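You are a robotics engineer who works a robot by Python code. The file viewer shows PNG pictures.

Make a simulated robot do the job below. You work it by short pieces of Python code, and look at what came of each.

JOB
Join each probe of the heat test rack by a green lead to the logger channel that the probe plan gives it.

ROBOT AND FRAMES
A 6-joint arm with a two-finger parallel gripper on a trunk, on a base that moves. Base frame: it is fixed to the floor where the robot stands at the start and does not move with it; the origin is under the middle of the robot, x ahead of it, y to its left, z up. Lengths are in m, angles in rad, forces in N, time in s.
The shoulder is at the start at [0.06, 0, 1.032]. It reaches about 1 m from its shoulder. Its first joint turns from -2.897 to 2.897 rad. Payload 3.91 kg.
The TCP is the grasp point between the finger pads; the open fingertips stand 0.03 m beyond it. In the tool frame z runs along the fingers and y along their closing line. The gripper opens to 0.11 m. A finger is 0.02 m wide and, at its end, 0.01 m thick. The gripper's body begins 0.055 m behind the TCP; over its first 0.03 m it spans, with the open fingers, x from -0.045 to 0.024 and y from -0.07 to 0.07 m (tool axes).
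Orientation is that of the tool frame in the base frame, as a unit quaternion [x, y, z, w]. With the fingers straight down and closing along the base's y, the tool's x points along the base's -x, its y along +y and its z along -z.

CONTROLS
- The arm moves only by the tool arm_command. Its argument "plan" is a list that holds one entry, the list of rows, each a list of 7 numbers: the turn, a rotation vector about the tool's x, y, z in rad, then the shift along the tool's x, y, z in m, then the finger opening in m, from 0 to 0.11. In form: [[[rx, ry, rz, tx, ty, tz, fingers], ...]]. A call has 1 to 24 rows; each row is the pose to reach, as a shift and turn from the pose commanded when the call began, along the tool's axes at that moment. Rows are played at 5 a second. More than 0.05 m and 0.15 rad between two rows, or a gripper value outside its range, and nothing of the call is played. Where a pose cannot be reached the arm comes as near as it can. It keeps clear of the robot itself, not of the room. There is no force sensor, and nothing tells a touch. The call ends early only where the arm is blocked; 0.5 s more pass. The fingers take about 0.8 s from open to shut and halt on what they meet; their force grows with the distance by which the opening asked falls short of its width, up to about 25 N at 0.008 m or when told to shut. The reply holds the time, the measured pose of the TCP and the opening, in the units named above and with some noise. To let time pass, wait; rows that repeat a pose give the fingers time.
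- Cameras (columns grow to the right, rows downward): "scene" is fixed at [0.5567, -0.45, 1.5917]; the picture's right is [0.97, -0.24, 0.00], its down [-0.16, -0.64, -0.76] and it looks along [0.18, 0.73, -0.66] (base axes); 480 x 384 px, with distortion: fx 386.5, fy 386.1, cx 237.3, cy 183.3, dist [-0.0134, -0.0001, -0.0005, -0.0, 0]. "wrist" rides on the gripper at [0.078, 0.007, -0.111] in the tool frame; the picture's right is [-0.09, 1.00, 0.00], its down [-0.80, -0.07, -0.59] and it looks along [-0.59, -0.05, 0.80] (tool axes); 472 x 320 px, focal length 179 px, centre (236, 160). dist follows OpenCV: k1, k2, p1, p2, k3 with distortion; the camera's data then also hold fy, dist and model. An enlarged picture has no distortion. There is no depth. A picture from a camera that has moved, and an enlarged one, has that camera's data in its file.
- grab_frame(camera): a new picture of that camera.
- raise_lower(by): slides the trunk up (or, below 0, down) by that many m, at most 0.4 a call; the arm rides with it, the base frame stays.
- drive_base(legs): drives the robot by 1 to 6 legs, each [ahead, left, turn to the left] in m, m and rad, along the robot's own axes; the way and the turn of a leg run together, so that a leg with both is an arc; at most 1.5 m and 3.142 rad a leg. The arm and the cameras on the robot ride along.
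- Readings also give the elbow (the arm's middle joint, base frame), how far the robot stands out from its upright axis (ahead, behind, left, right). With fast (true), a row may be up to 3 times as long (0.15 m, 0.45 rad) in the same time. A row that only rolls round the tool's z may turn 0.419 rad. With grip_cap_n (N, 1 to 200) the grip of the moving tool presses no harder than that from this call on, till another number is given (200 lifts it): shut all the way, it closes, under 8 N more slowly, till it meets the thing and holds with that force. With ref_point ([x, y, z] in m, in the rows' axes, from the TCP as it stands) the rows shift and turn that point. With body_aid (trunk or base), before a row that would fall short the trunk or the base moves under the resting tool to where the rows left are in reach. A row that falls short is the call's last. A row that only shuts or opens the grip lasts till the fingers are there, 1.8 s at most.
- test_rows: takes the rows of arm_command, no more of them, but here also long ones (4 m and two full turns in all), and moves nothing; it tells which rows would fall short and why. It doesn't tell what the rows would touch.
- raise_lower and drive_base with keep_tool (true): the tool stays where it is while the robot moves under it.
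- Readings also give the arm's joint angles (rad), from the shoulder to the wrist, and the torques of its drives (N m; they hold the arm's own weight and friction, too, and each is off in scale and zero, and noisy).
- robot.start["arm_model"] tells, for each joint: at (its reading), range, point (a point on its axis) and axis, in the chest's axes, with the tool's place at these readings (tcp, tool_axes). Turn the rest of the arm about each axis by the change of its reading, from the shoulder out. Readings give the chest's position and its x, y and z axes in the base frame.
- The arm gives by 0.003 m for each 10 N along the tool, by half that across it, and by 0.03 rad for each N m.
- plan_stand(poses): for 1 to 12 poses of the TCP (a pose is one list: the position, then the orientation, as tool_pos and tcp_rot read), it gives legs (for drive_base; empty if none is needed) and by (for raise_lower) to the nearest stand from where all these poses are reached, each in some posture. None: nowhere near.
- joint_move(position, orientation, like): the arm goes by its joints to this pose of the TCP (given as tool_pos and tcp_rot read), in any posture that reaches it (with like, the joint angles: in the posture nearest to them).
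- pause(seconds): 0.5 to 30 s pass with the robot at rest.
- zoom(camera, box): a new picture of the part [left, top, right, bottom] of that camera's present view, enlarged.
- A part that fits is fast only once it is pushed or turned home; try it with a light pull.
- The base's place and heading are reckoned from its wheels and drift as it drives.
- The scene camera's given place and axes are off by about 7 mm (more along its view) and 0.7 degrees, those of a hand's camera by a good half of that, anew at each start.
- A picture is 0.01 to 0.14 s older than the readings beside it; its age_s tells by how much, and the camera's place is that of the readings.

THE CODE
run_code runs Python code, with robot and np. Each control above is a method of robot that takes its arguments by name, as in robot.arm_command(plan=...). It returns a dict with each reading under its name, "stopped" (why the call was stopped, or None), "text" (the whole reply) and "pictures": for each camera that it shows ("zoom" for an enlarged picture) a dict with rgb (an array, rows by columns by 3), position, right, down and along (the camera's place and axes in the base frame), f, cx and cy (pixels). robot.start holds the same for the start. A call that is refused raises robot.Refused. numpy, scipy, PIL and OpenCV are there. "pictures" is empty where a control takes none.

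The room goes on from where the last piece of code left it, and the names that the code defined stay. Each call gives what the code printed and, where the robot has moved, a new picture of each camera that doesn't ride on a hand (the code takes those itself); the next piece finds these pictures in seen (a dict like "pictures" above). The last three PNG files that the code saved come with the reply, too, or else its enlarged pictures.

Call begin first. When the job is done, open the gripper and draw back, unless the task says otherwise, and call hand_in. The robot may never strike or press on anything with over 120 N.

Request:
begin()

```text
The code runs in /workdir/runs/start0.
time_s: 0.0
tool_pos: [0.494, -0.1136, 1.0949]
tcp_rot: [0.0, 1.0, 0.0, 0.0]
width: 0.11
joint angles: [0.112, 0.379, 0.0, 1.482, 0.0, 1.281, -0.112]
joint torques: [0.05, -14.41, -0.38, -6.46, -1.12, 0.18, 0.43]
elbow: [0.1714, -0.0124, 1.4518]
trunk travel left (down, up): [-0.447, 0.093]
robot x, y, heading: [0.0032, 0.0003, 0.001]
stands out: [0.543, 0.28, 0.28, 0.28]
chest position: [0.0005, -0.0013, 1.0323]
chest axes: [[1.0, 0.0, -0.0008], [0.0, 1.0, 0.0002], [0.0008, -0.0002, 1.0]]
at 0 s; pictures: scene
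```

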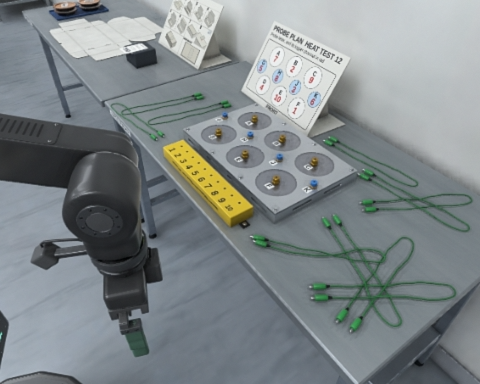

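```python
from PIL import Image
import json
def sv(p,name,scale=1):
    im=Image.fromarray(p['rgb'])
    if scale!=1: im=im.resize((int(im.width*scale),int(im.height*scale)),Image.LANCZOS)
    im.save(name)
print(robot.start.keys())
print(robot.start['arm_model'])
print({k:(v if k!='rgb' else v.shape) for k,v in robot.start['pictures']['scene'].items()})
r=robot.zoom(camera='scene',box=[235,15,365,135]); sv(r['pictures']['zoom'],'a.png'); print(r['pictures']['zoom']['rgb'].shape)
r=robot.zoom(camera='scene',box=[155,95,365,245]); sv(r['pictures']['zoom'],'b.png')
r=robot.grab_frame(camera='wrist'); sv(r['pictures']['wrist'],'c.png',2)
print(r['text'])
```

```text
dict_keys(['stopped', 'text', 'time_s', 'tool_pos', 'tcp_rot', 'width', 'joint angles', 'joint torques', 'elbow', 'trunk travel left (down, up)', 'robot x, y, heading', 'stands out', 'chest position', 'chest axes', 'pictures', 'arm_model'])
{'at': [0.111, 0.37839, 0.0, 1.48144, 0.0, 1.28177, -0.111], 'range': [[-2.86234, 2.86234], [-1.46608, 2.05949], [0.0, 0.0], [0.03491, 2.6529], [-2.86234, 2.86234], [-2.00713, 2.00713], [-3.00197, 3.00197]], 'point': [[0.0593, 0.0002, -0.1798], [0.0592, 0.0002, 0.0002], [0.1064, -0.005, 0.1201], [0.1705, -0.0121, 0.4183], [0.2662, -0.0228, 0.3376], [0.4922, -0.1135, 0.2681], [0.4923, -0.1135, 0.1981]], 'axis': [[0.0008, -0.0002, -1.0], [0.1107, 0.9939, -0.0001], [0.0, 0.0, 0.0], [0.1107, 0.9939, -0.0001], [0.9529, -0.1062, -0.2841], [0.1107, 0.9939, -0.0002], [0.0009, -0.0003, -1.0]], 'slides': [False, False, False, False, False, False, False], 'tcp': [0.4924, -0.1135, 0.0631], 'tool_axes': [[-1.0, 0.0, -0.0009], [0.0, 1.0, -0.0003], [0.0009, -0.0003, -1.0]]}
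{'position': array([ 0.5567, -0.45  ,  1.5917]), 'right': array([ 0.9696, -0.2447,  0.    ]), 'down': array([-0.1604, -0.6357, -0.7551]), 'along': array([ 0.1848,  0.7321, -0.6556]), 'f': 386.5, 'cx': 237.3, 'cy': 183.3, 'fy': 386.1, 'dist': array([-0.0134, -0.0001, -0.0005, -0.    ,  0.    ]), 'model': 'radial', 'age_s': 0.098, 'rgb': (384, 480, 3)}
(384, 480, 3)
taken
at 0 s; pictures: a.png, b.png, c.png
```

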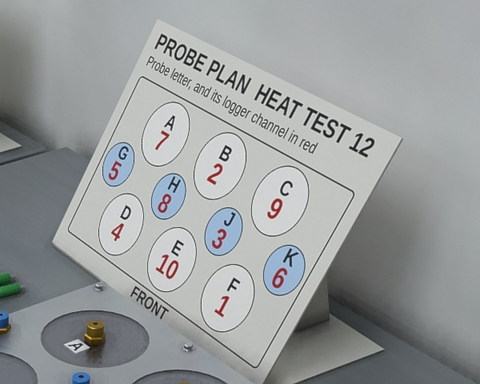

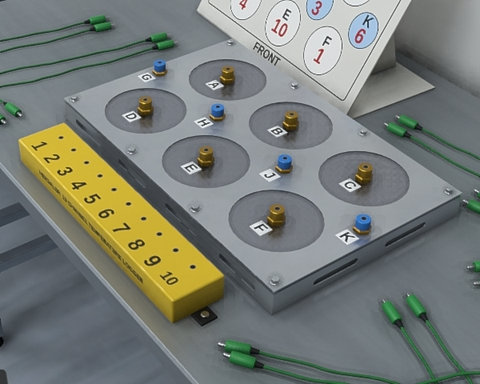

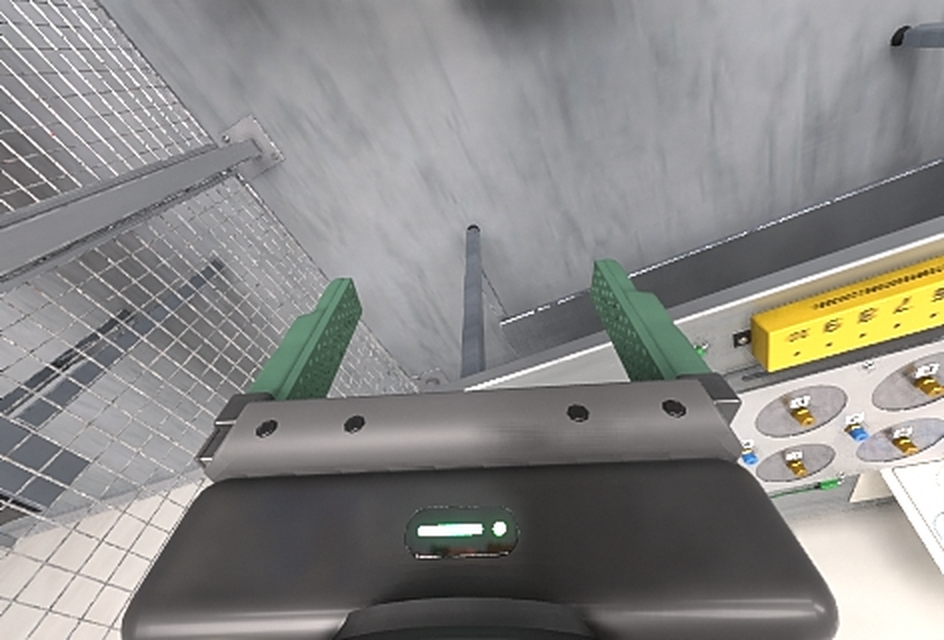

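```python
r=robot.zoom(camera='scene',box=[240,195,470,350]); sv(r['pictures']['zoom'],'a.png',2)
r=robot.zoom(camera='scene',box=[315,120,480,245]); sv(r['pictures']['zoom'],'b.png',2)
r=robot.zoom(camera='scene',box=[100,70,250,170]); sv(r['pictures']['zoom'],'c.png',2)
print({k:(v if k!='rgb' else v.shape) for k,v in r['pictures']['zoom'].items()})
```

```text
{'position': array([ 0.5567, -0.45  ,  1.5917]), 'right': array([ 0.9696, -0.2447,  0.    ]), 'down': array([-0.1604, -0.6357, -0.7551]), 'along': array([ 0.1848,  0.7321, -0.6556]), 'f': 1234.3, 'cx': 439.4, 'cy': 394.5, 'age_s': 0.098, 'rgb': (384, 480, 3)}
at 0 s; pictures: a.png, b.png, c.png
```

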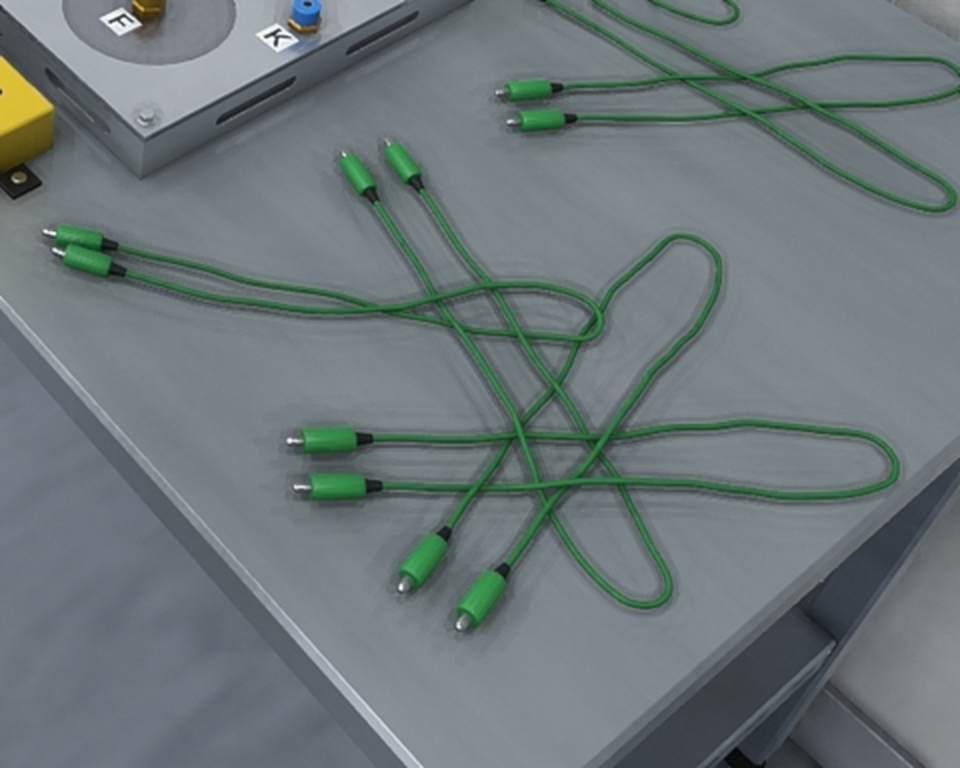

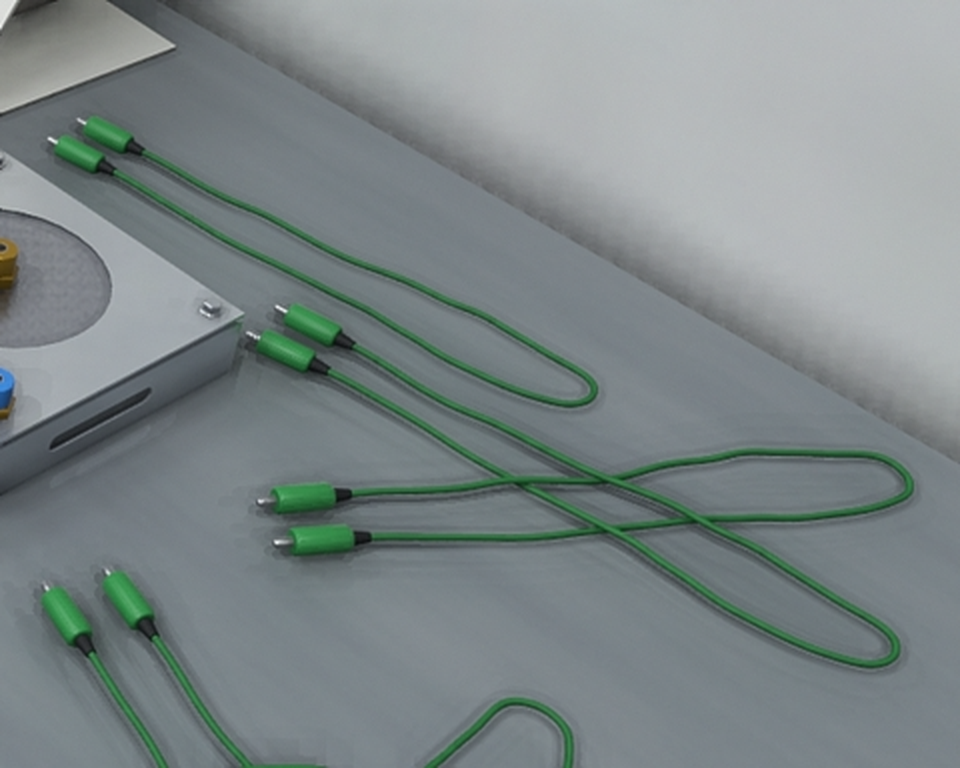

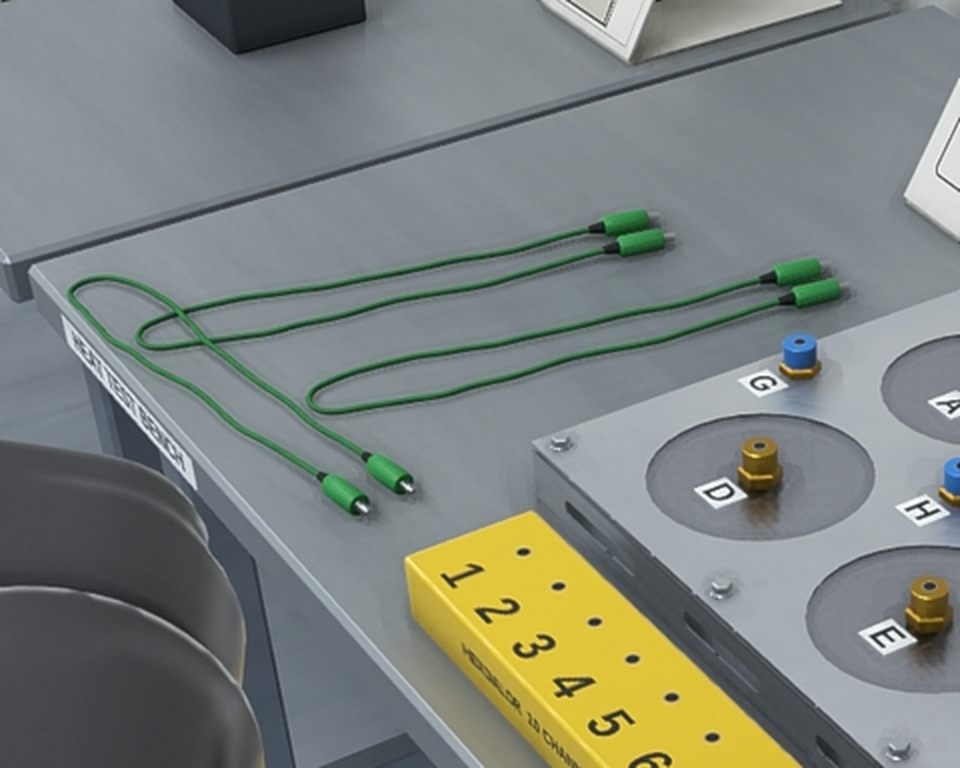

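```python
import cv2
from scipy.spatial.transform import Rotation as Rot
np.set_printoptions(precision=4,suppress=True,linewidth=160)
def ray(p,u,v):
    x=(u-p['cx'])/p['f']; y=(v-p['cy'])/p.get('fy',p['f'])
    if 'dist' in p and p['dist'] is not None:
        K=np.array([[p['f'],0,p['cx']],[0,p.get('fy',p['f']),p['cy']],[0,0,1]])
        x,y=cv2.undistortPoints(np.array([[[u,v]]],float),K,np.array(p['dist'],float))[0,0]
    d=np.array(p['along'])+x*np.array(p['right'])+y*np.array(p['down'])
    return np.array(p['position']),d/np.linalg.norm(d)
def onz(p,u,v,z):
    o,d=ray(p,u,v); return o+d*(z-o[2])/d[2]
def proj(p,X):
    X=np.atleast_2d(X)-np.array(p['position'])
    z=X@np.array(p['along']); x=X@np.array(p['right'])/z; y=X@np.array(p['down'])/z
    if 'dist' in p and p['dist'] is not None:
        k=p['dist']; r2=x*x+y*y; s=1+k[0]*r2+k[1]*r2*r2+k[4]*r2**3
        x,y=x*s+2*k[2]*x*y+k[3]*(r2+2*x*x), y*s+k[2]*(r2+2*y*y)+2*k[3]*x*y
    return np.stack([p['cx']+p['f']*x,p['cy']+p.get('fy',p['f'])*y],-1)
def tri(rays):
    A=np.zeros((3,3));b=np.zeros(3)
    for o,d in rays:
        M=np.eye(3)-np.outer(d,d);A+=M;b+=M@o
    X=np.linalg.solve(A,b)
    return X,[np.linalg.norm(np.cross(X-o,d)) for o,d in rays]
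S0=robot.grab_frame(camera='scene')['pictures']['scene']
W0=robot.grab_frame(camera='wrist')['pictures']['wrist']
print({k:(v if k!='rgb' else v.shape) for k,v in W0.items()})
Z0=robot.zoom(camera='scene',box=[155,95,365,245])['pictures']['zoom']
X,e=tri([ray(Z0,193,266),ray(W0,398.5,176.5)]);print('ch10',X,e)
X2,e=tri([ray(Z0,205,315),ray(W0,743/2,339/2)]);print('screw',X2,e)
X3,e=tri([ray(Z0,276,208),ray(W0,806/2,420/2)]);print('F',X3,e)
print('ch1',onz(Z0,61,137,X[2]))
for nm,uv in dict(fl=(105,101),fr=(348,384),mid=(240,250),bl=(245,64),br=(480,262),bk=(480,193)).items(): print(nm,onz(S0,*uv,X2[2]-0.003))
sv(S0,'a.png',2)
```

```text
{'position': array([ 0.4148, -0.108 ,  1.2063]), 'right': array([0.0887, 0.996 , 0.0009]), 'down': array([ 0.8011, -0.0718,  0.5942]), 'along': array([ 0.5919, -0.0519, -0.8043]), 'f': 179.0, 'cx': 236.0, 'cy': 160.0, 'age_s': 0.033, 'rgb': (320, 472, 3)}
ch10 [0.7447 0.2679 0.8768] [np.float64(0.0024501235621904884), np.float64(0.0024501235621905257)]
screw [0.7472 0.2234 0.8411] [np.float64(0.0008668798000902623), np.float64(0.0008668798000902265)]
F [0.8665 0.3272 0.8887] [np.float64(0.004965249636198466), np.float64(0.004965249636198117)]
ch1 [0.6312 0.5672 0.8768]
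fl [0.3837 1.0007 0.8381]
fr [ 0.8294 -0.2137  0.8381]
mid [0.7138 0.1448 0.8381]
bl [1.0097 1.1993 0.8381]
br [ 1.2674 -0.0345  0.8381]
bk [1.4421 0.177  0.8381]
at 0 s; pictures: a.png
```

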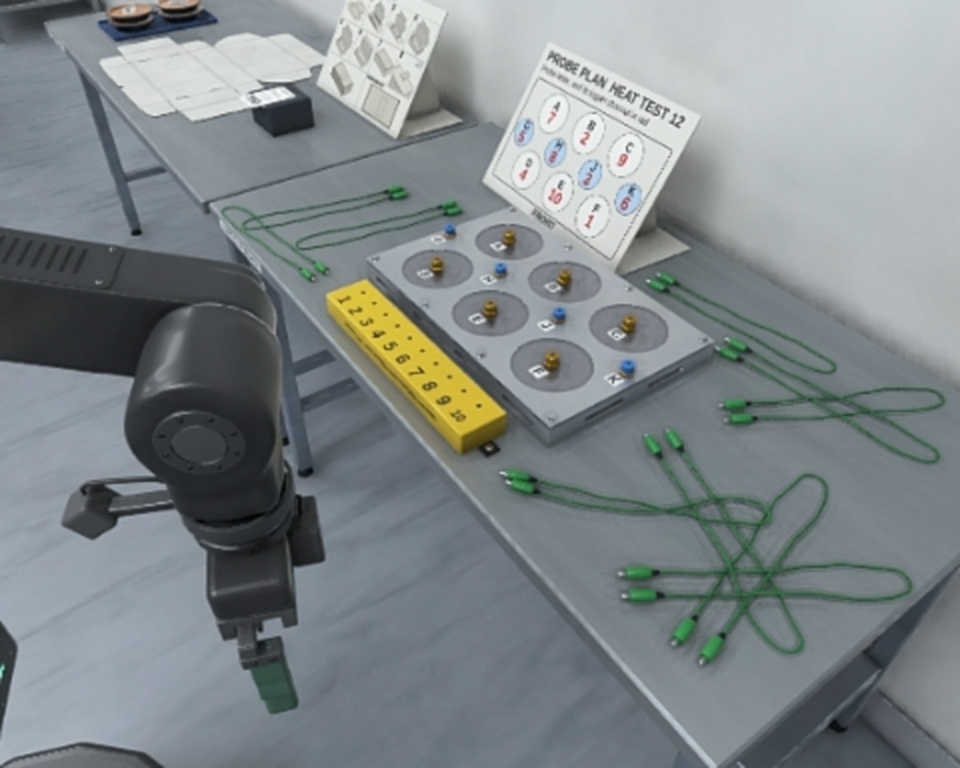

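```python
AM=robot.start['arm_model']
Q0=np.array(AM['at']);PT=np.array(AM['point']);AX=np.array(AM['axis']);RG=np.array(AM['range'])
JI=[0,1,3,4,5,6]
def mk(R,p):
    T=np.eye(4);T[:3,:3]=R;T[:3,3]=p;return T
def inv(T):
    return mk(T[:3,:3].T,-T[:3,:3].T@T[:3,3])
def orth(R):
    U,_,Vt=np.linalg.svd(R);return U@Vt
TT0=mk(orth(np.array(AM['tool_axes']).T),AM['tcp'])
def fk(q,full=False):
    T=np.eye(4);pts=[];axs=[]
    for i in JI:
        a=AX[i]/np.linalg.norm(AX[i])
        pts.append(T[:3,:3]@PT[i]+T[:3,3]);axs.append(T[:3,:3]@a)
        R=cv2.Rodrigues(a*(q[i]-Q0[i]))[0]
        T=T@mk(R,PT[i]-R@PT[i])
    T=T@TT0
    return (T,np.array(pts),np.array(axs)) if full else T
def rv(R): return Rot.from_matrix(R).as_rotvec()
def ik(Tc,q,it=60):
    q=np.array(q,float)
    for k in range(it):
        T,P,A=fk(q,True)
        e=np.r_[Tc[:3,3]-T[:3,3],0.3*rv(Tc[:3,:3]@T[:3,:3].T)]
        n=np.linalg.norm(e)
        if n<2e-5: return q,True
        J=np.vstack([np.cross(A,T[:3,3]-P).T,0.3*A.T])
        dq=J.T@np.linalg.solve(J@J.T+(1e-6+0.02*n*n)*np.eye(6),e)
        m=np.abs(dq).max()
        if m>0.4:dq*=0.4/m
        q[JI]+=dq; q=np.clip(q,RG[:,0],RG[:,1])
    return q,False
ST={}
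LOG=[]
def upd(r):
    for k in r:
        if k not in('pictures',): ST[k]=r[k]
    if r.get('stopped'): print('STOPPED:',r['stopped'])
    return r
def Tm(): return mk(Rot.from_quat(ST['tcp_rot']).as_matrix(),ST['tool_pos'])
def Tch(): return mk(orth(np.array(ST['chest axes']).T),ST['chest position'])
upd(robot.start)
print(Tch()@fk(ST['joint angles']),Tm())
r=upd(robot.drive_base(legs=[[0,0,0.354],[0.33,0.10,0]]))
print(r['text'])
```

```text
[[-1.     -0.     -0.0003  0.4928]
 [-0.      1.     -0.0001 -0.1152]
 [ 0.0003 -0.0001 -1.      1.0945]
 [ 0.      0.      0.      1.    ]] [[-1.      0.      0.      0.494 ]
 [ 0.      1.      0.     -0.1136]
 [ 0.      0.     -1.      1.0949]
 [ 0.      0.      0.      1.    ]]
time_s: 3.6
tool_pos: [0.7717, 0.2712, 1.0944]
tcp_rot: [-0.176, 0.984, 0.0, -0.001]
width: 0.11
joint angles: [0.112, 0.379, 0.0, 1.482, 0.0, 1.283, -0.112]
joint torques: [-0.18, -14.39, -0.33, -6.53, -1.04, 0.2, 0.42]
elbow: [0.4335, 0.2576, 1.4478]
trunk travel left (down, up): [-0.447, 0.093]
robot x, y, heading: [0.2669, 0.2079, 0.35]
stands out: [0.543, 0.28, 0.28, 0.28]
chest position: [0.27, 0.2089, 1.0324]
chest axes: [[0.9388, 0.3445, -0.001], [-0.3445, 0.9388, 0.0003], [0.001, 0.0001, 1.0]]
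at 4 s; pictures: scene
```

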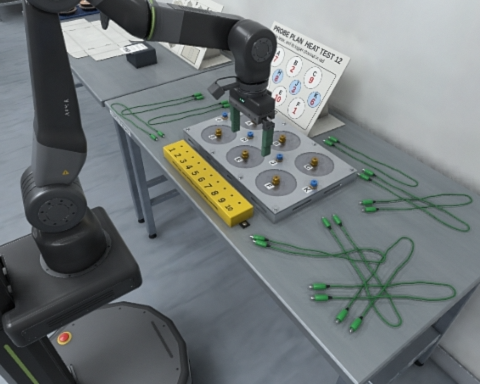

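```python
H=0.354
TB=mk(Rot.from_euler('z',H).as_matrix(),[0,0,0])   # bench frame -> base frame
TBi=inv(TB)
def toB(X): return np.asarray(X)@TB[:3,:3]
def frB(X): return np.asarray(X)@TB[:3,:3].T
def cur(): return TBi@Tm()
G={'cmd':cur(),'w':0.11}
def picB(p):
    p=dict(p)
    for k in('position','right','down','along'): p[k]=toB(p[k])
    return p
def Rtool(yaw,tilt):
    # yaw: heading (deg, bench frame) to which the fingers lean; tilt (deg): fingers point forward of straight down; camera is behind at tilt 0
    return (Rot.from_euler('z',yaw,degrees=True)*Rot.from_euler('y',-tilt,degrees=True)*Rot.from_quat([0,1,0,0])).as_matrix()
def interp(A,B,dl=0.04,da=0.12,nmin=1):
    d=B[:3,3]-A[:3,3]; w=rv(A[:3,:3].T@B[:3,:3])
    n=max(nmin,int(np.ceil(np.linalg.norm(d)/dl-1e-9)),int(np.ceil(np.linalg.norm(w)/da-1e-9)))
    return [mk(A[:3,:3]@Rot.from_rotvec(w*k/n).as_matrix(),A[:3,3]+d*k/n) for k in range(1,n+1)]
def rows_of(C,Ts,ws):
    out=[]
    for T,w in zip(Ts,ws):
        D=inv(C)@T; out.append([float(x) for x in np.r_[rv(D[:3,:3]),D[:3,3],w]])
    return out
def play(Ts,ws=None,**kw):
    if ws is None: ws=[G['w']]*len(Ts)
    r=None
    for i in range(0,len(Ts),24):
        r=upd(robot.arm_command(plan=[rows_of(G['cmd'],Ts[i:i+24],ws[i:i+24])],**kw))
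        G['cmd']=Ts[i:i+24][-1];G['w']=ws[i:i+24][-1]
        D=inv(G['cmd'])@cur()
        if r.get('stopped') or np.linalg.norm(D[:3,3])>0.008 or np.linalg.norm(rv(D[:3,:3]))>0.04:
            print('DEVIATION',D[:3,3],rv(D[:3,:3]));print(r['text']);G['cmd']=cur();raise RuntimeError('move fell short')
    return r
def go(*Ts,w=None,dl=0.04,da=0.12,**kw):
    P=[];A=G['cmd']
    for T in Ts: P+=interp(A,T,dl,da);A=T
    return play(P,[G['w'] if w is None else w]*len(P),**kw)
def err():
    c=cur();return np.r_[(c[:3,3]-G['cmd'][:3,3])*1000,np.degrees(rv(c[:3,:3]@G['cmd'][:3,:3].T))]
def wr(box=None):
    if box is None: return picB(robot.grab_frame(camera='wrist')['pictures']['wrist'])
    return picB(robot.zoom(camera='wrist',box=[float(b) for b in box])['pictures']['zoom'])
def sc(box=None):
    if box is None: return picB(robot.grab_frame(camera='scene')['pictures']['scene'])
    return picB(robot.zoom(camera='scene',box=[float(b) for b in box])['pictures']['zoom'])
print(cur())
r=go(mk(Rtool(0,-30),[0.80,0.14,1.06]))
print(r['text'],r['pictures'].keys(),err())
for i in range(4):
    r=upd(robot.pause(seconds=0.5));print(err(),ST['width'],ST['joint torques'])
p=wr();sv(p,'a.png',2);print({k:(v if k!='rgb' else v.shape) for k,v in p.items()})
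z=wr([196,133,276,187]);sv(z,'b.png');print({k:(v if k!='rgb' else v.shape) for k,v in z.items()})
```

```text
[[-1.      0.     -0.002   0.8179]
 [ 0.      1.      0.0004 -0.0131]
 [ 0.002   0.0004 -1.      1.0944]
 [ 0.      0.      0.      1.    ]]
time_s: 5.7
tool_pos: [0.7047, 0.4068, 1.0597]
tcp_rot: [-0.17, 0.951, -0.046, -0.256]
width: 0.11
joint angles: [-0.192, 0.592, 0.0, 1.342, 0.096, 1.724, 0.18]
joint torques: [-0.35, -19.08, -0.33, -4.88, -0.98, 0.79, 0.49]
elbow: [0.4959, 0.3324, 1.4166]
joints allow a turn about the tool's z of: [2.793, -3.142]
trunk travel left (down, up): [-0.447, 0.093]
robot x, y, heading: [0.267, 0.2079, 0.351]
stands out: [0.635, 0.28, 0.28, 0.28]
chest position: [0.2706, 0.2093, 1.0327]
chest axes: [[0.9388, 0.3445, -0.0012], [-0.3445, 0.9388, -0.0003], [0.001, 0.0007, 1.0]] dict_keys([]) [ 2.0224 -2.7102 -0.3    -0.0259  0.1373 -0.0056]
[ 1.8001 -2.7347 -0.1    -0.0259  0.1373 -0.0056] 0.11 [-0.13, -18.65, -0.47, -5.53, -1.02, 0.69, 0.42]
[ 1.8939 -2.7694 -0.2    -0.0259  0.1373 -0.0056] 0.11 [-0.02, -18.73, -0.44, -5.68, -1.0, 0.73, 0.4]
[ 1.8939 -2.7694 -0.2    -0.0259  0.1373 -0.0056] 0.11 [0.01, -18.58, -0.15, -5.63, -1.0, 0.69, 0.43]
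[ 1.8939 -2.7694 -0.2    -0.0259  0.1373 -0.0056] 0.11 [-0.26, -18.7, 0.08, -5.24, -1.02, 0.69, 0.42]
{'position': array([0.7886, 0.1428, 1.1945]), 'right': array([ 0.0763,  0.9961, -0.0428]), 'down': array([ 0.9911, -0.0711,  0.113 ]), 'along': array([ 0.1095, -0.051 , -0.9927]), 'f': 179.0, 'cx': 236.0, 'cy': 160.0, 'age_s': 0.03, 'rgb': (320, 472, 3)}
{'position': array([0.7886, 0.1428, 1.1945]), 'right': array([ 0.0763,  0.9961, -0.0428]), 'down': array([ 0.9911, -0.0711,  0.113 ]), 'along': array([ 0.1095, -0.051 , -0.9927]), 'f': 1055.9, 'cx': 236.0, 'cy': 160.0, 'age_s': 0.03, 'rgb': (320, 472, 3)}
at 8 s; pictures: scene, a.png, b.png
```

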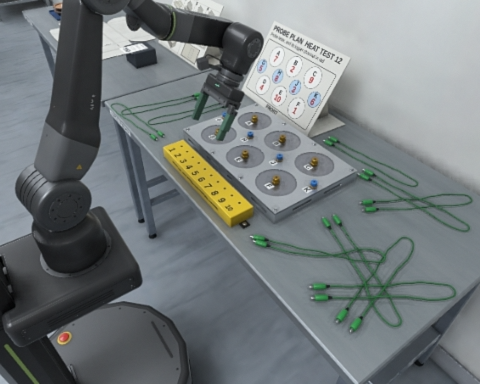

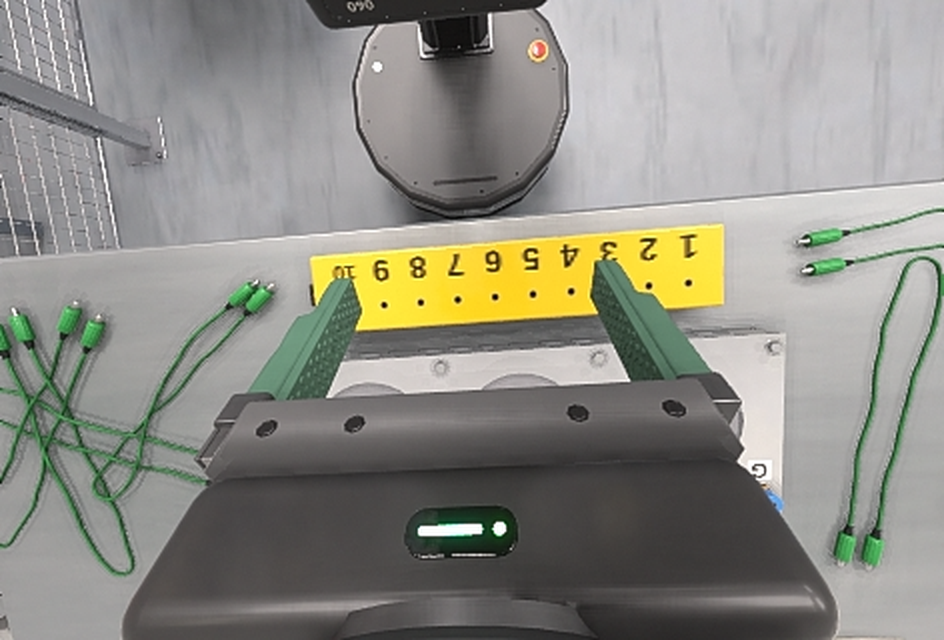

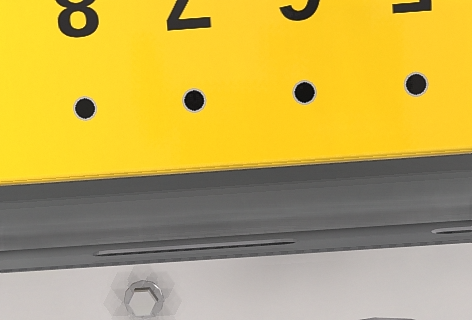

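```python
import time,datetime
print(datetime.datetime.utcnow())
def sync(): G['cmd']=cur()
sync()
LG=np.array([toB(onz(S0,0,0,0))*0 for i in range(10)])
p1=onz(p,688/2,283/2,0.877);p9=onz(p,384/2,305/2,0.877)
LG=np.array([p1+(p9-p1)*i/8 for i in range(10)]);print(LG)
Zb=picB(Z0)
PR={k:onz(Zb,*uv,0.893) for k,uv in dict(A=(227,69),B=(291,114),C=(366,167),D=(145,100),E=(206,151),F=(276,208),G=(159,63),H=(218,107),J=(284,157),K=(363,217)).items()}
for k in PR: print(k,PR[k])
def zoomat(X,half=40,cam='wrist',base=None):
    base=base or (wr() if cam=='wrist' else sc())
    u,v=proj(base,X)[0]
    Hh,Ww=base['rgb'].shape[:2];hv=half*Hh/Ww
    u=np.clip(u,half,Ww-half);v=np.clip(v,hv,Hh-hv)
    return (wr if cam=='wrist' else sc)([u-half,v-hv,u+half,v+hv])
t=time.time()
go(mk(Rtool(0,-30),[0.99,0.14,1.06]));print(err())
p=wr();sv(p,'a.png',2)
z=zoomat(PR['E'],base=p);sv(z,'b.png',2)
print(time.time()-t)
```

```text
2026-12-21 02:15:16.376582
[[0.805  0.3145 0.877 ]
 [0.8049 0.2813 0.877 ]
 [0.8048 0.2481 0.877 ]
 [0.8048 0.2148 0.877 ]
 [0.8047 0.1816 0.877 ]
 [0.8046 0.1483 0.877 ]
 [0.8046 0.1151 0.877 ]
 [0.8045 0.0818 0.877 ]
 [0.8044 0.0486 0.877 ]
 [0.8044 0.0153 0.877 ]]
A [1.0698 0.3065 0.893 ]
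B [1.0725 0.1582 0.893 ]
C [1.0747 0.008  0.893 ]
D [0.9221 0.3047 0.893 ]
E [0.9231 0.1544 0.893 ]
F [0.926  0.0094 0.893 ]
G [0.9946 0.3793 0.893 ]
H [0.9981 0.2307 0.893 ]
J [1.0004 0.0853 0.893 ]
K [ 1.0026 -0.0638  0.893 ]
DEVIATION [0.0234 0.0037 0.0107] [-0.0022 -0.0064 -0.    ]
time_s: 9.1
tool_pos: [0.8548, 0.4691, 1.0624]
tcp_rot: [-0.17, 0.952, -0.044, -0.252]
width: 0.11
joint angles: [-0.157, 0.955, 0.0, 0.686, 0.086, 2.011, 0.171]
joint torques: [0.16, -26.5, -0.09, -6.29, -1.12, 0.62, 0.38]
elbow: [0.6064, 0.3854, 1.3219]
out of reach, approached as far as the arm can: row 5 (row 5: joint 5 at its end (1 is at the shoulder); short by 0.024 m and 0.0 rad)
joints allow a turn about the tool's z of: [2.793, -3.142]
trunk travel left (down, up): [-0.447, 0.093]
robot x, y, heading: [0.267, 0.2079, 0.35]
stands out: [0.797, 0.28, 0.28, 0.28]
chest position: [0.2711, 0.2095, 1.0327]
chest axes: [[0.9388, 0.3444, -0.0017], [-0.3444, 0.9388, -0.0003], [0.0015, 0.0009, 1.0]]
Traceback (most recent call last):
  File "code6", line 19, in <module>
    go(mk(Rtool(0,-30),[0.99,0.14,1.06]));print(err())
    ~~^^^^^^^^^^^^^^^^^^^^^^^^^^^^^^^^^^^
  File "code5", line 38, in go
    return play(P,[G['w'] if w is None else w]*len(P),**kw)
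  File "code5", line 33, in play
    print('DEVIATION',D[:3,3],rv(D[:3,:3]));print(r['text']);G['cmd']=cur();raise RuntimeError('move fell short')
                                                                            ^^^^^^^^^^^^^^^^^^^^^^^^^^^^^^^^^^^^^
RuntimeError: move fell short
at 9 s; pictures: scene
```

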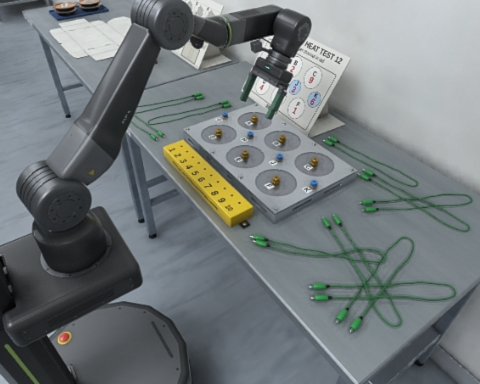

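```python
def chestB(): return TBi@Tch()
def track(Ts,q=None,C=None):
    q=np.array(ST['joint angles'] if q is None else q,float);Ci=inv(chestB() if C is None else C);Qs=[]
    for T in Ts:
        q2,ok=ik(Ci@T,q)
        if not ok or np.abs(q2-q).max()>0.7: return Qs,False
        q=q2;Qs.append(q)
    return Qs,True
def margin(q): return np.minimum(q-RG[:,0],RG[:,1]-q)[JI].min()
def path(A,Ts,dl=0.04,da=0.12):
    P=[]
    for T in Ts: P+=interp(A,T,dl,da);A=T
    return P
def go(*Ts,w=None,dl=0.04,da=0.12,chk=True,**kw):
    P=path(G['cmd'],Ts,dl,da)
    if chk:
        Qs,ok=track(P)
        if not ok: raise RuntimeError('unreachable at row %d of %d, q=%s'%(len(Qs),len(P),Qs[-1] if Qs else None))
    return play(P,[G['w'] if w is None else w]*len(P),**kw)
def holefit(z,X,rad=0.003,dbg=False):
    # dark blob nearest to the projection of X
    uv=proj(z,X)[0];d=np.dot(X-z['position'],z['along']);rp=rad*z['f']/d
    g=z['rgb'].astype(float).max(2)
    m=(g<70).astype(np.uint8)
    n,lab,st,ce=cv2.connectedComponentsWithStats(m)
    best=None
    for i in range(1,n):
        a=st[i,4]/(np.pi*rp*rp)
        if not(0.2<a<1.8):continue
        x,y,w,h=st[i,:4]
        if x==0 or y==0 or x+w>=g.shape[1] or y+h>=g.shape[0]:continue
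        ys,xs=np.nonzero(lab==i);ev=np.linalg.eigvalsh(np.cov(xs,ys))
        fill=st[i,4]/(4*np.pi*np.sqrt(max(ev[0]*ev[1],1e-9)))
        if fill<0.93 or not(0.7<2*np.sqrt(ev[1])/rp<1.5):continue
        dd=np.linalg.norm(ce[i]-uv)/rp
        if dd<5 and(best is None or dd<best[0]):best=(dd,ce[i],2*np.sqrt(ev[1])*d/z['f'])
    return best
HOLE={str(i+1):LG[i].copy() for i in range(10)};HOLE.update({k:PR[k].copy() for k in PR})
OBS=[]
def visible(p,X):
    u,v=proj(p,X)[0]
    return np.dot(X-p['position'],p['along'])>0.05 and 10<u<462 and 8<v<(185 if 95<u<375 else 225)
def survey(tag,keys=None,save=False):
    p=wr();out=[];ims=[]
    for k in (keys or HOLE):
        X=HOLE[k]
        if not visible(p,X):continue
        z=zoomat(X,base=p);b=holefit(z,X)
        if b is None: continue
        OBS.append(dict(tag=tag,k=k,uv=b[1],z={a:z[a] for a in z if a!='rgb'},T=cur(),q=ST['joint angles']))
        out.append((k,round(b[0],1),round(b[2]*1000,2)))
    print(tag,out);return p
go(mk(Rtool(0,0),[0.92,0.15,1.02]));print(err())
p=survey('a');sv(p,'a.png',2)
sv(zoomat(HOLE['E']),'b.png',2)
```

```text
[ 3.9046 -1.6769 -1.8    -0.0725  0.2459 -0.0011]
a [('B', np.float64(3.1), np.float64(2.88)), ('G', np.float64(4.9), np.float64(3.42)), ('J', np.float64(4.7), np.float64(2.92))]
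at 11 s; pictures: scene, a.png, b.png
```

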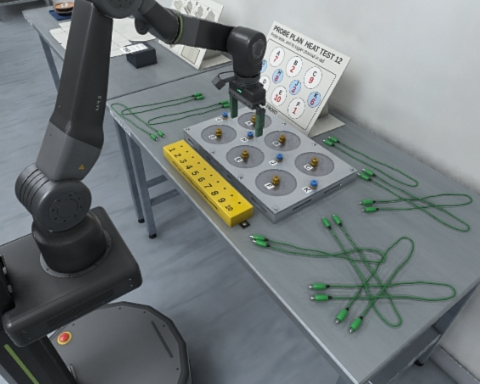

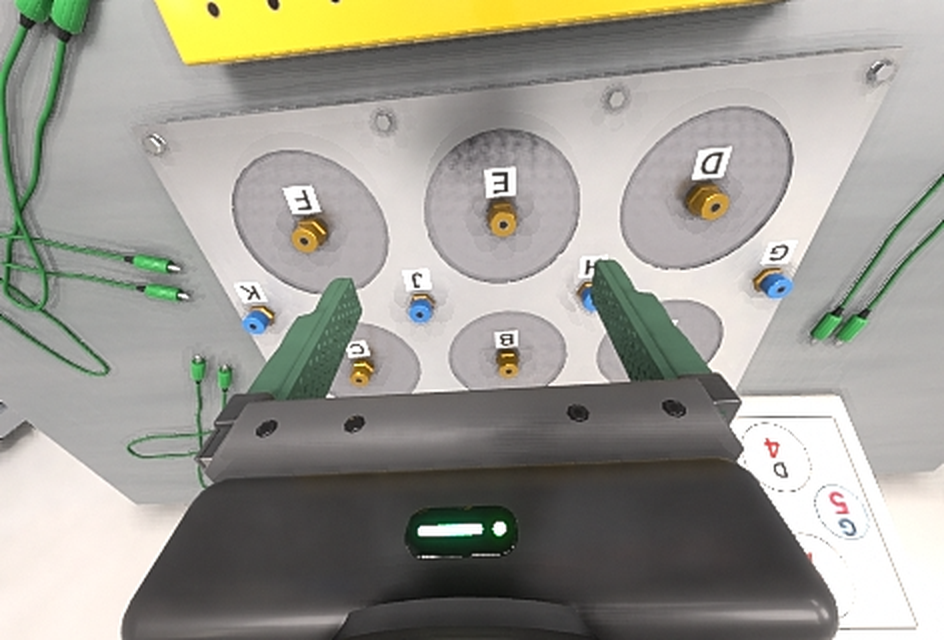

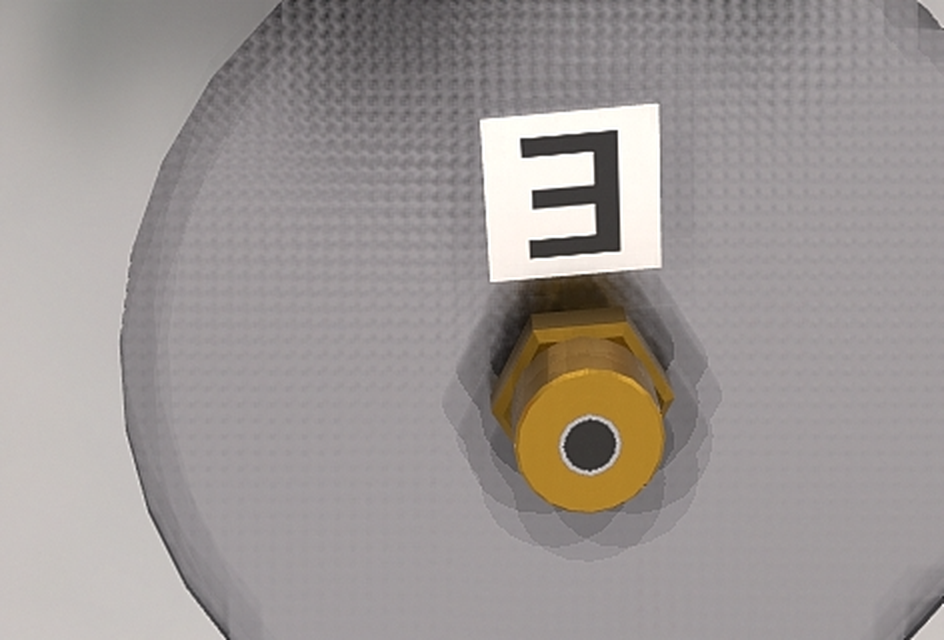

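```python
def holefit(z,X,rad=0.003,sr=6):
    uv=proj(z,X)[0];d=np.dot(X-z['position'],z['along']);rp=rad*z['f']/d
    rgb=z['rgb'].astype(float);g=rgb.max(2)
    m=(g<115).astype(np.uint8)
    n,lab,st,ce=cv2.connectedComponentsWithStats(m,connectivity=4)
    best=None
    for i in range(1,n):
        a=st[i,4]/(np.pi*rp*rp)
        if not(0.15<a<2.2):continue
        x,y,w,h=st[i,:4]
        if x==0 or y==0 or x+w>=g.shape[1] or y+h>=g.shape[0]:continue
        ys,xs=np.nonzero(lab==i);ev=np.linalg.eigvalsh(np.cov(xs,ys))
        fill=st[i,4]/(4*np.pi*np.sqrt(max(ev[0]*ev[1],1e-9)))
        if fill<0.95 or not(0.7<2*np.sqrt(ev[1])/rp<1.6):continue
        c=rgb[ys,xs].mean(0)
        if c.max()-c.min()>25: continue
        dd=np.linalg.norm(ce[i]-uv)/rp
        if dd<sr and(best is None or dd<best[0]):best=(dd,ce[i],2*np.sqrt(ev[1])*d/z['f'])
    return best
def survey(tag,keys=None,sr=6):
    p=wr();out=[]
    for k in (keys or HOLE):
        X=HOLE[k]
        if not visible(p,X):continue
        z=zoomat(X,base=p);b=holefit(z,X,sr=sr if k.isalpha() else min(sr,4.5))
        if b is None: continue
        OBS.append(dict(tag=tag,k=k,uv=b[1],z={a:z[a] for a in z if a!='rgb'},T=cur(),q=ST['joint angles']))
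        out.append('%s:%.1f/%.2f'%(k,b[0],b[2]*1000))
    print(tag,' '.join(out));return p
OBS.clear()
for k in PR: HOLE[k][0]-=0.0
survey('a')
for tag,(yaw,tilt,pos) in dict(b=(0,0,[0.86,0.15,1.03]),c=(0,-20,[0.84,0.22,1.02]),d=(0,30,[0.88,0.10,1.02]),e=(0,30,[1.03,0.16,1.02]),f=(0,0,[1.03,0.08,1.02])).items():
    sync();go(mk(Rtool(yaw,tilt),pos));upd(robot.pause(seconds=0.5));print(err())
    p=survey(tag)
    if tag in'cd': sv(p,tag+'.png',2)
```

```text
a B:3.2/2.99 D:5.5/3.55 G:4.9/3.58 J:4.7/3.00
[-2.6828 -1.2689  2.2     0.0321 -0.4716 -0.0011]
b 1:1.5/4.14 2:1.5/4.01 3:1.4/3.84 4:1.4/3.69 5:1.4/3.59 6:1.4/3.54 7:1.4/3.54 8:1.4/3.62 9:1.4/3.72 10:1.4/3.79 D:4.0/3.36 E:5.5/2.94 G:3.4/3.40 H:3.0/3.12 J:4.1/3.02
[ 2.1973 -0.542  -2.9    -0.0125  0.2475 -0.0352]
c 1:2.6/3.29 2:2.7/3.24 3:2.7/3.21 4:2.7/3.18 5:2.7/3.20 6:2.7/3.21 7:2.7/3.28 8:2.7/3.30 9:2.7/3.34 10:2.7/3.39 D:4.2/3.10
[-4.178  -0.4321 -0.9     0.12   -0.0719  0.1574]
d A:1.6/3.40 B:2.3/3.01 C:5.3/3.00 D:4.2/4.14 E:4.1/3.09 F:5.9/3.14 G:4.1/4.09 H:1.9/3.35 J:3.2/3.03 K:5.9/3.34
[ 1.1214 -3.1129 -0.9    -0.1273 -0.365  -0.0257]
e A:4.8/3.66 B:4.8/2.87
[ 1.3333  3.0343  0.2    -0.1128  0.0202 -0.0011]
f B:5.0/3.09
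at 20 s; pictures: scene, c.png, d.png
```

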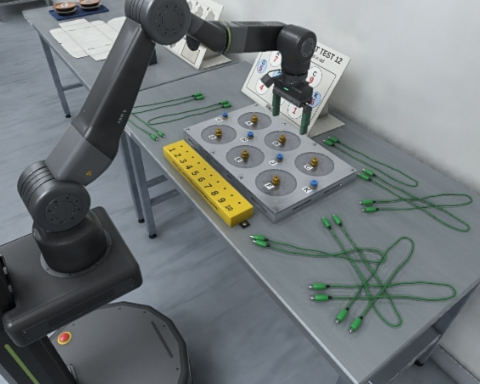

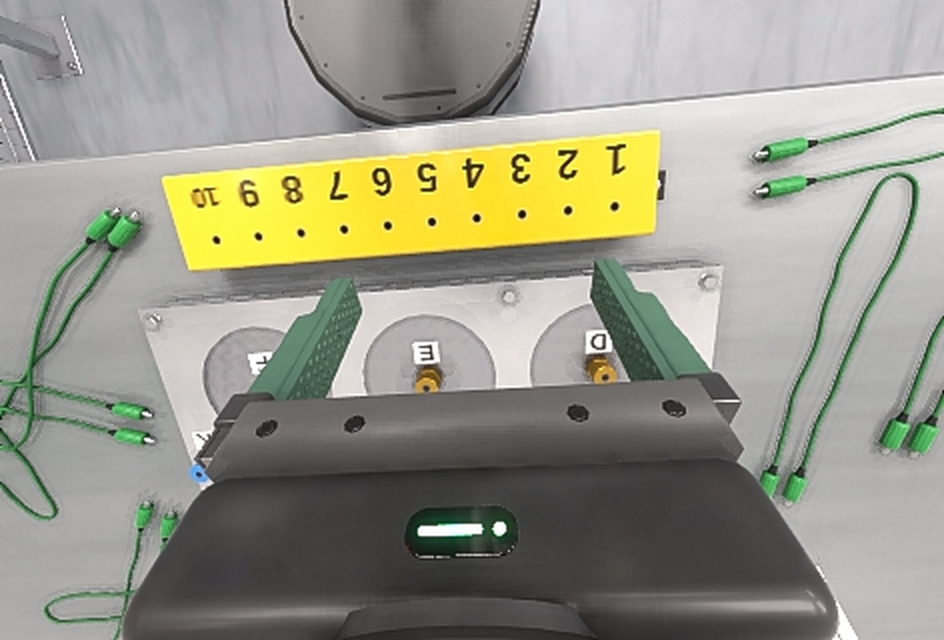

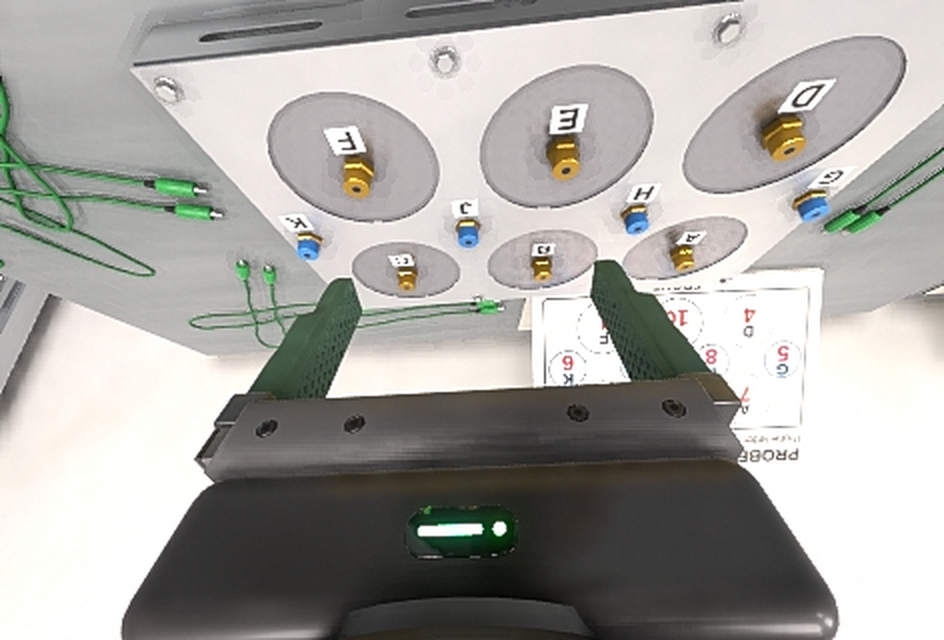

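```python
from scipy.optimize import least_squares
def camT(z): return mk(orth(np.array([z['right'],z['down'],z['along']]).T),z['position'])
# nominal camera in tool
TCs=[inv(o['T'])@camT(o['z']) for o in OBS]
TC=mk(Rot.from_matrix([t[:3,:3] for t in TCs]).mean().as_matrix(),np.mean([t[:3,3] for t in TCs],0));print(TC)
def d6(x): return mk(Rot.from_rotvec(x[:3]).as_matrix(),x[3:6])
def BA(obs,pv=None,verbose=True):
    keys=sorted({o['k'] for o in obs});tags=sorted({o['tag'] for o in obs})
    CT=[camT(o['z']) for o in obs]
    def res(x):
        D=d6(x[:6]);r=[]
        for o,C in zip(obs,CT):
            C=C@D;X=x[6+3*keys.index(o['k']):][:3].copy()
            if pv: X=X+x[6+3*len(keys)+3*tags.index(o['tag']):][:3]
            Y=C[:3,:3].T@(X-C[:3,3]);z=o['z']
            r+=[(Y[0]-Y[2]*(o['uv'][0]-z['cx'])/z['f'])*1000,(Y[1]-Y[2]*(o['uv'][1]-z['cy'])/z['f'])*1000]
        r+=list(x[:3]/0.007*0.1)+list(x[3:6]/0.004*0.1)
        r+=list((x[6:6+3*len(keys)]-np.concatenate([HOLE[k] for k in keys]))/0.02*0.1)
        if pv: r+=list(x[6+3*len(keys):]/pv*0.1)
        return np.array(r)
    x0=np.r_[np.zeros(6),np.concatenate([HOLE[k] for k in keys]),np.zeros(3*len(tags) if pv else 0)]
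    s=least_squares(res,x0,loss='soft_l1',f_scale=1.0,x_scale=0.001)
    r=s.fun[:2*len(obs)].reshape(-1,2)
    Hh={k:s.x[6+3*i:9+3*i] for i,k in enumerate(keys)}
    if verbose:
        print('he',np.degrees(s.x[:3]),s.x[3:6]*1000,'rms',np.sqrt((r**2).mean()))
        for i,t in enumerate(tags):
            rr=np.array([r[j] for j,o in enumerate(obs) if o['tag']==t]);print(t,len(rr),rr.mean(0),rr.std(0),s.x[6+3*len(keys)+3*i:][:3]*1000 if pv else '')
        for k in keys:print(k,Hh[k])
    return s.x[:6],Hh
he,Hh=BA(OBS)
seen_t=set()
for o in OBS:
    if o['tag'] in seen_t: continue
    seen_t.add(o['tag']);F=chestB()@fk(o['q']);print(o['tag'],(o['T'][:3,3]-F[:3,3])*1000,np.degrees(rv(o['T'][:3,:3]@F[:3,:3].T)))
```

```text
[[-0.0889 -0.801  -0.592   0.0797]
 [ 0.996  -0.0722 -0.0519  0.0076]
 [-0.0012 -0.5943  0.8042 -0.1116]
 [ 0.      0.      0.      1.    ]]
he [ 0.6606 -0.1682 -0.6329] [-7.434  -2.3468 -9.8646] rms 0.2936193138217932
a 4 [0.6357 0.449 ] [0.2082 0.4221] 
b 15 [-0.0289 -0.0881] [0.1593 0.2064] 
c 11 [-0.0359  0.0228] [0.1254 0.1893] 
d 10 [-0.1319  0.0621] [0.1426 0.1214] 
e 2 [ 0.345  -0.2802] [0.3674 0.2731] 
f 1 [-0.8214 -0.5629] [0. 0.] 
1 [0.7966 0.322  0.8626]
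10 [ 0.7985 -0.0017  0.8644]
2 [0.7968 0.2861 0.8625]
3 [0.797  0.25   0.8628]
4 [0.7972 0.214  0.8629]
5 [0.7974 0.178  0.8631]
6 [0.7976 0.142  0.8631]
7 [0.7978 0.106  0.8635]
8 [0.798  0.07   0.8638]
9 [0.7982 0.0342 0.8642]
A [1.0905 0.3162 0.8735]
B [1.089  0.1614 0.8755]
C [1.0721 0.0135 0.886 ]
D [0.9344 0.3132 0.8779]
E [0.9351 0.1609 0.8788]
F [0.9251 0.0138 0.8901]
G [1.0093 0.3886 0.8773]
H [1.0114 0.2376 0.8768]
J [1.0109 0.0849 0.8785]
K [ 1.0005 -0.0599  0.8869]
a [-1.1819  0.0248  1.0709] [-0.0247  0.06    0.0208]
b [-2.1457 -1.8727  1.3843] [-0.0909  0.0677  0.0201]
c [-0.5252 -1.883  -0.2762] [-0.1071  0.0206 -0.0627]
d [-2.6838 -2.4957  1.8347] [-0.0349 -0.0146  0.0029]
e [-0.4026 -1.8439  1.2639] [ 0.0918 -0.1568 -0.1287]
f [ 0.4255 -1.0097  0.4958] [-0.0863 -0.1115  0.0793]
at 20 s; pictures: none, as the robot has not moved
```

```python
for k in 'ABDEGHJ': HOLE[k]=Hh[k].copy()
for i in range(1,11):HOLE[str(i)]=Hh[str(i)].copy()
HOLE['C']=HOLE['B']+(HOLE['B']-HOLE['A']);HOLE['F']=HOLE['E']+(HOLE['E']-HOLE['D']);HOLE['K']=HOLE['J']+(HOLE['J']-HOLE['H'])
G['cmd'][:3,3]+=0
views=dict(g=(0,10,[0.97,0.02,0.99]),h=(60,10,[0.92,0.08,1.0]),i=(90,10,[0.86,0.16,1.0]),j=(45,25,[0.84,0.16,0.99]),k=(0,30,[0.80,0.16,0.96]),l=(-45,25,[0.86,0.16,0.99]),m=(-90,10,[0.86,0.16,1.0]),n=(-60,10,[0.98,0.22,1.0]),o=(0,20,[0.98,0.28,0.99]))
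for tag,(yaw,tilt,pos) in views.items():
    go(mk(Rtool(yaw,tilt),pos));upd(robot.pause(seconds=0.5));print(err())
    p=survey(tag,sr=5)
    print('   ',(inv(cur())@camT(p))[:3,3])
he,Hh=BA(OBS)
```

```text
[-1.2229  1.0779  1.6    -0.1627  0.5889 -0.0678]
g A:2.9/4.29 C:3.9/3.16 E:4.2/4.23 F:4.5/3.30 H:3.4/4.23 J:3.4/3.31 K:4.8/3.25
    [ 0.0789  0.0059 -0.1111]
[ 0.7275  3.1855  2.3     0.0695  0.1166 -0.2033]
h B:3.9/3.25 D:2.9/3.24 E:3.8/3.19 H:3.0/3.15 J:4.5/3.22
    [ 0.0804  0.0077 -0.1118]
[ 0.8     4.5016  2.6    -0.2092  0.4044 -0.1466]
i 2:4.2/3.21 A:4.2/3.69 D:3.5/3.24 H:4.4/3.57
    [ 0.0778  0.0072 -0.1132]
[-0.0561  4.3202  1.1    -0.2159  0.2592 -0.2708]
j A:3.8/3.07 D:3.7/3.08 E:5.0/3.14 G:3.3/3.07 H:4.1/3.07
    [ 0.0776  0.008  -0.1136]
Traceback (most recent call last):
  File "code10", line 8, in <module>
    go(mk(Rtool(yaw,tilt),pos));upd(robot.pause(seconds=0.5));print(err())
    ~~^^^^^^^^^^^^^^^^^^^^^^^^^
  File "code7", line 19, in go
    if not ok: raise RuntimeError('unreachable at row %d of %d, q=%s'%(len(Qs),len(P),Qs[-1] if Qs else None))
               ^^^^^^^^^^^^^^^^^^^^^^^^^^^^^^^^^^^^^^^^^^^^^^^^^^^^^^^^^^^^^^^^^^^^^^^^^^^^^^^^^^^^^^^^^^^^^^^
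RuntimeError: unreachable at row 5 of 7, q=[-0.3052  0.4051  0.      2.0394 -0.2154  0.2044  0.2768]
at 28 s; pictures: scene, 170_zoom.png, 171_zoom.png, 172_zoom.png
```

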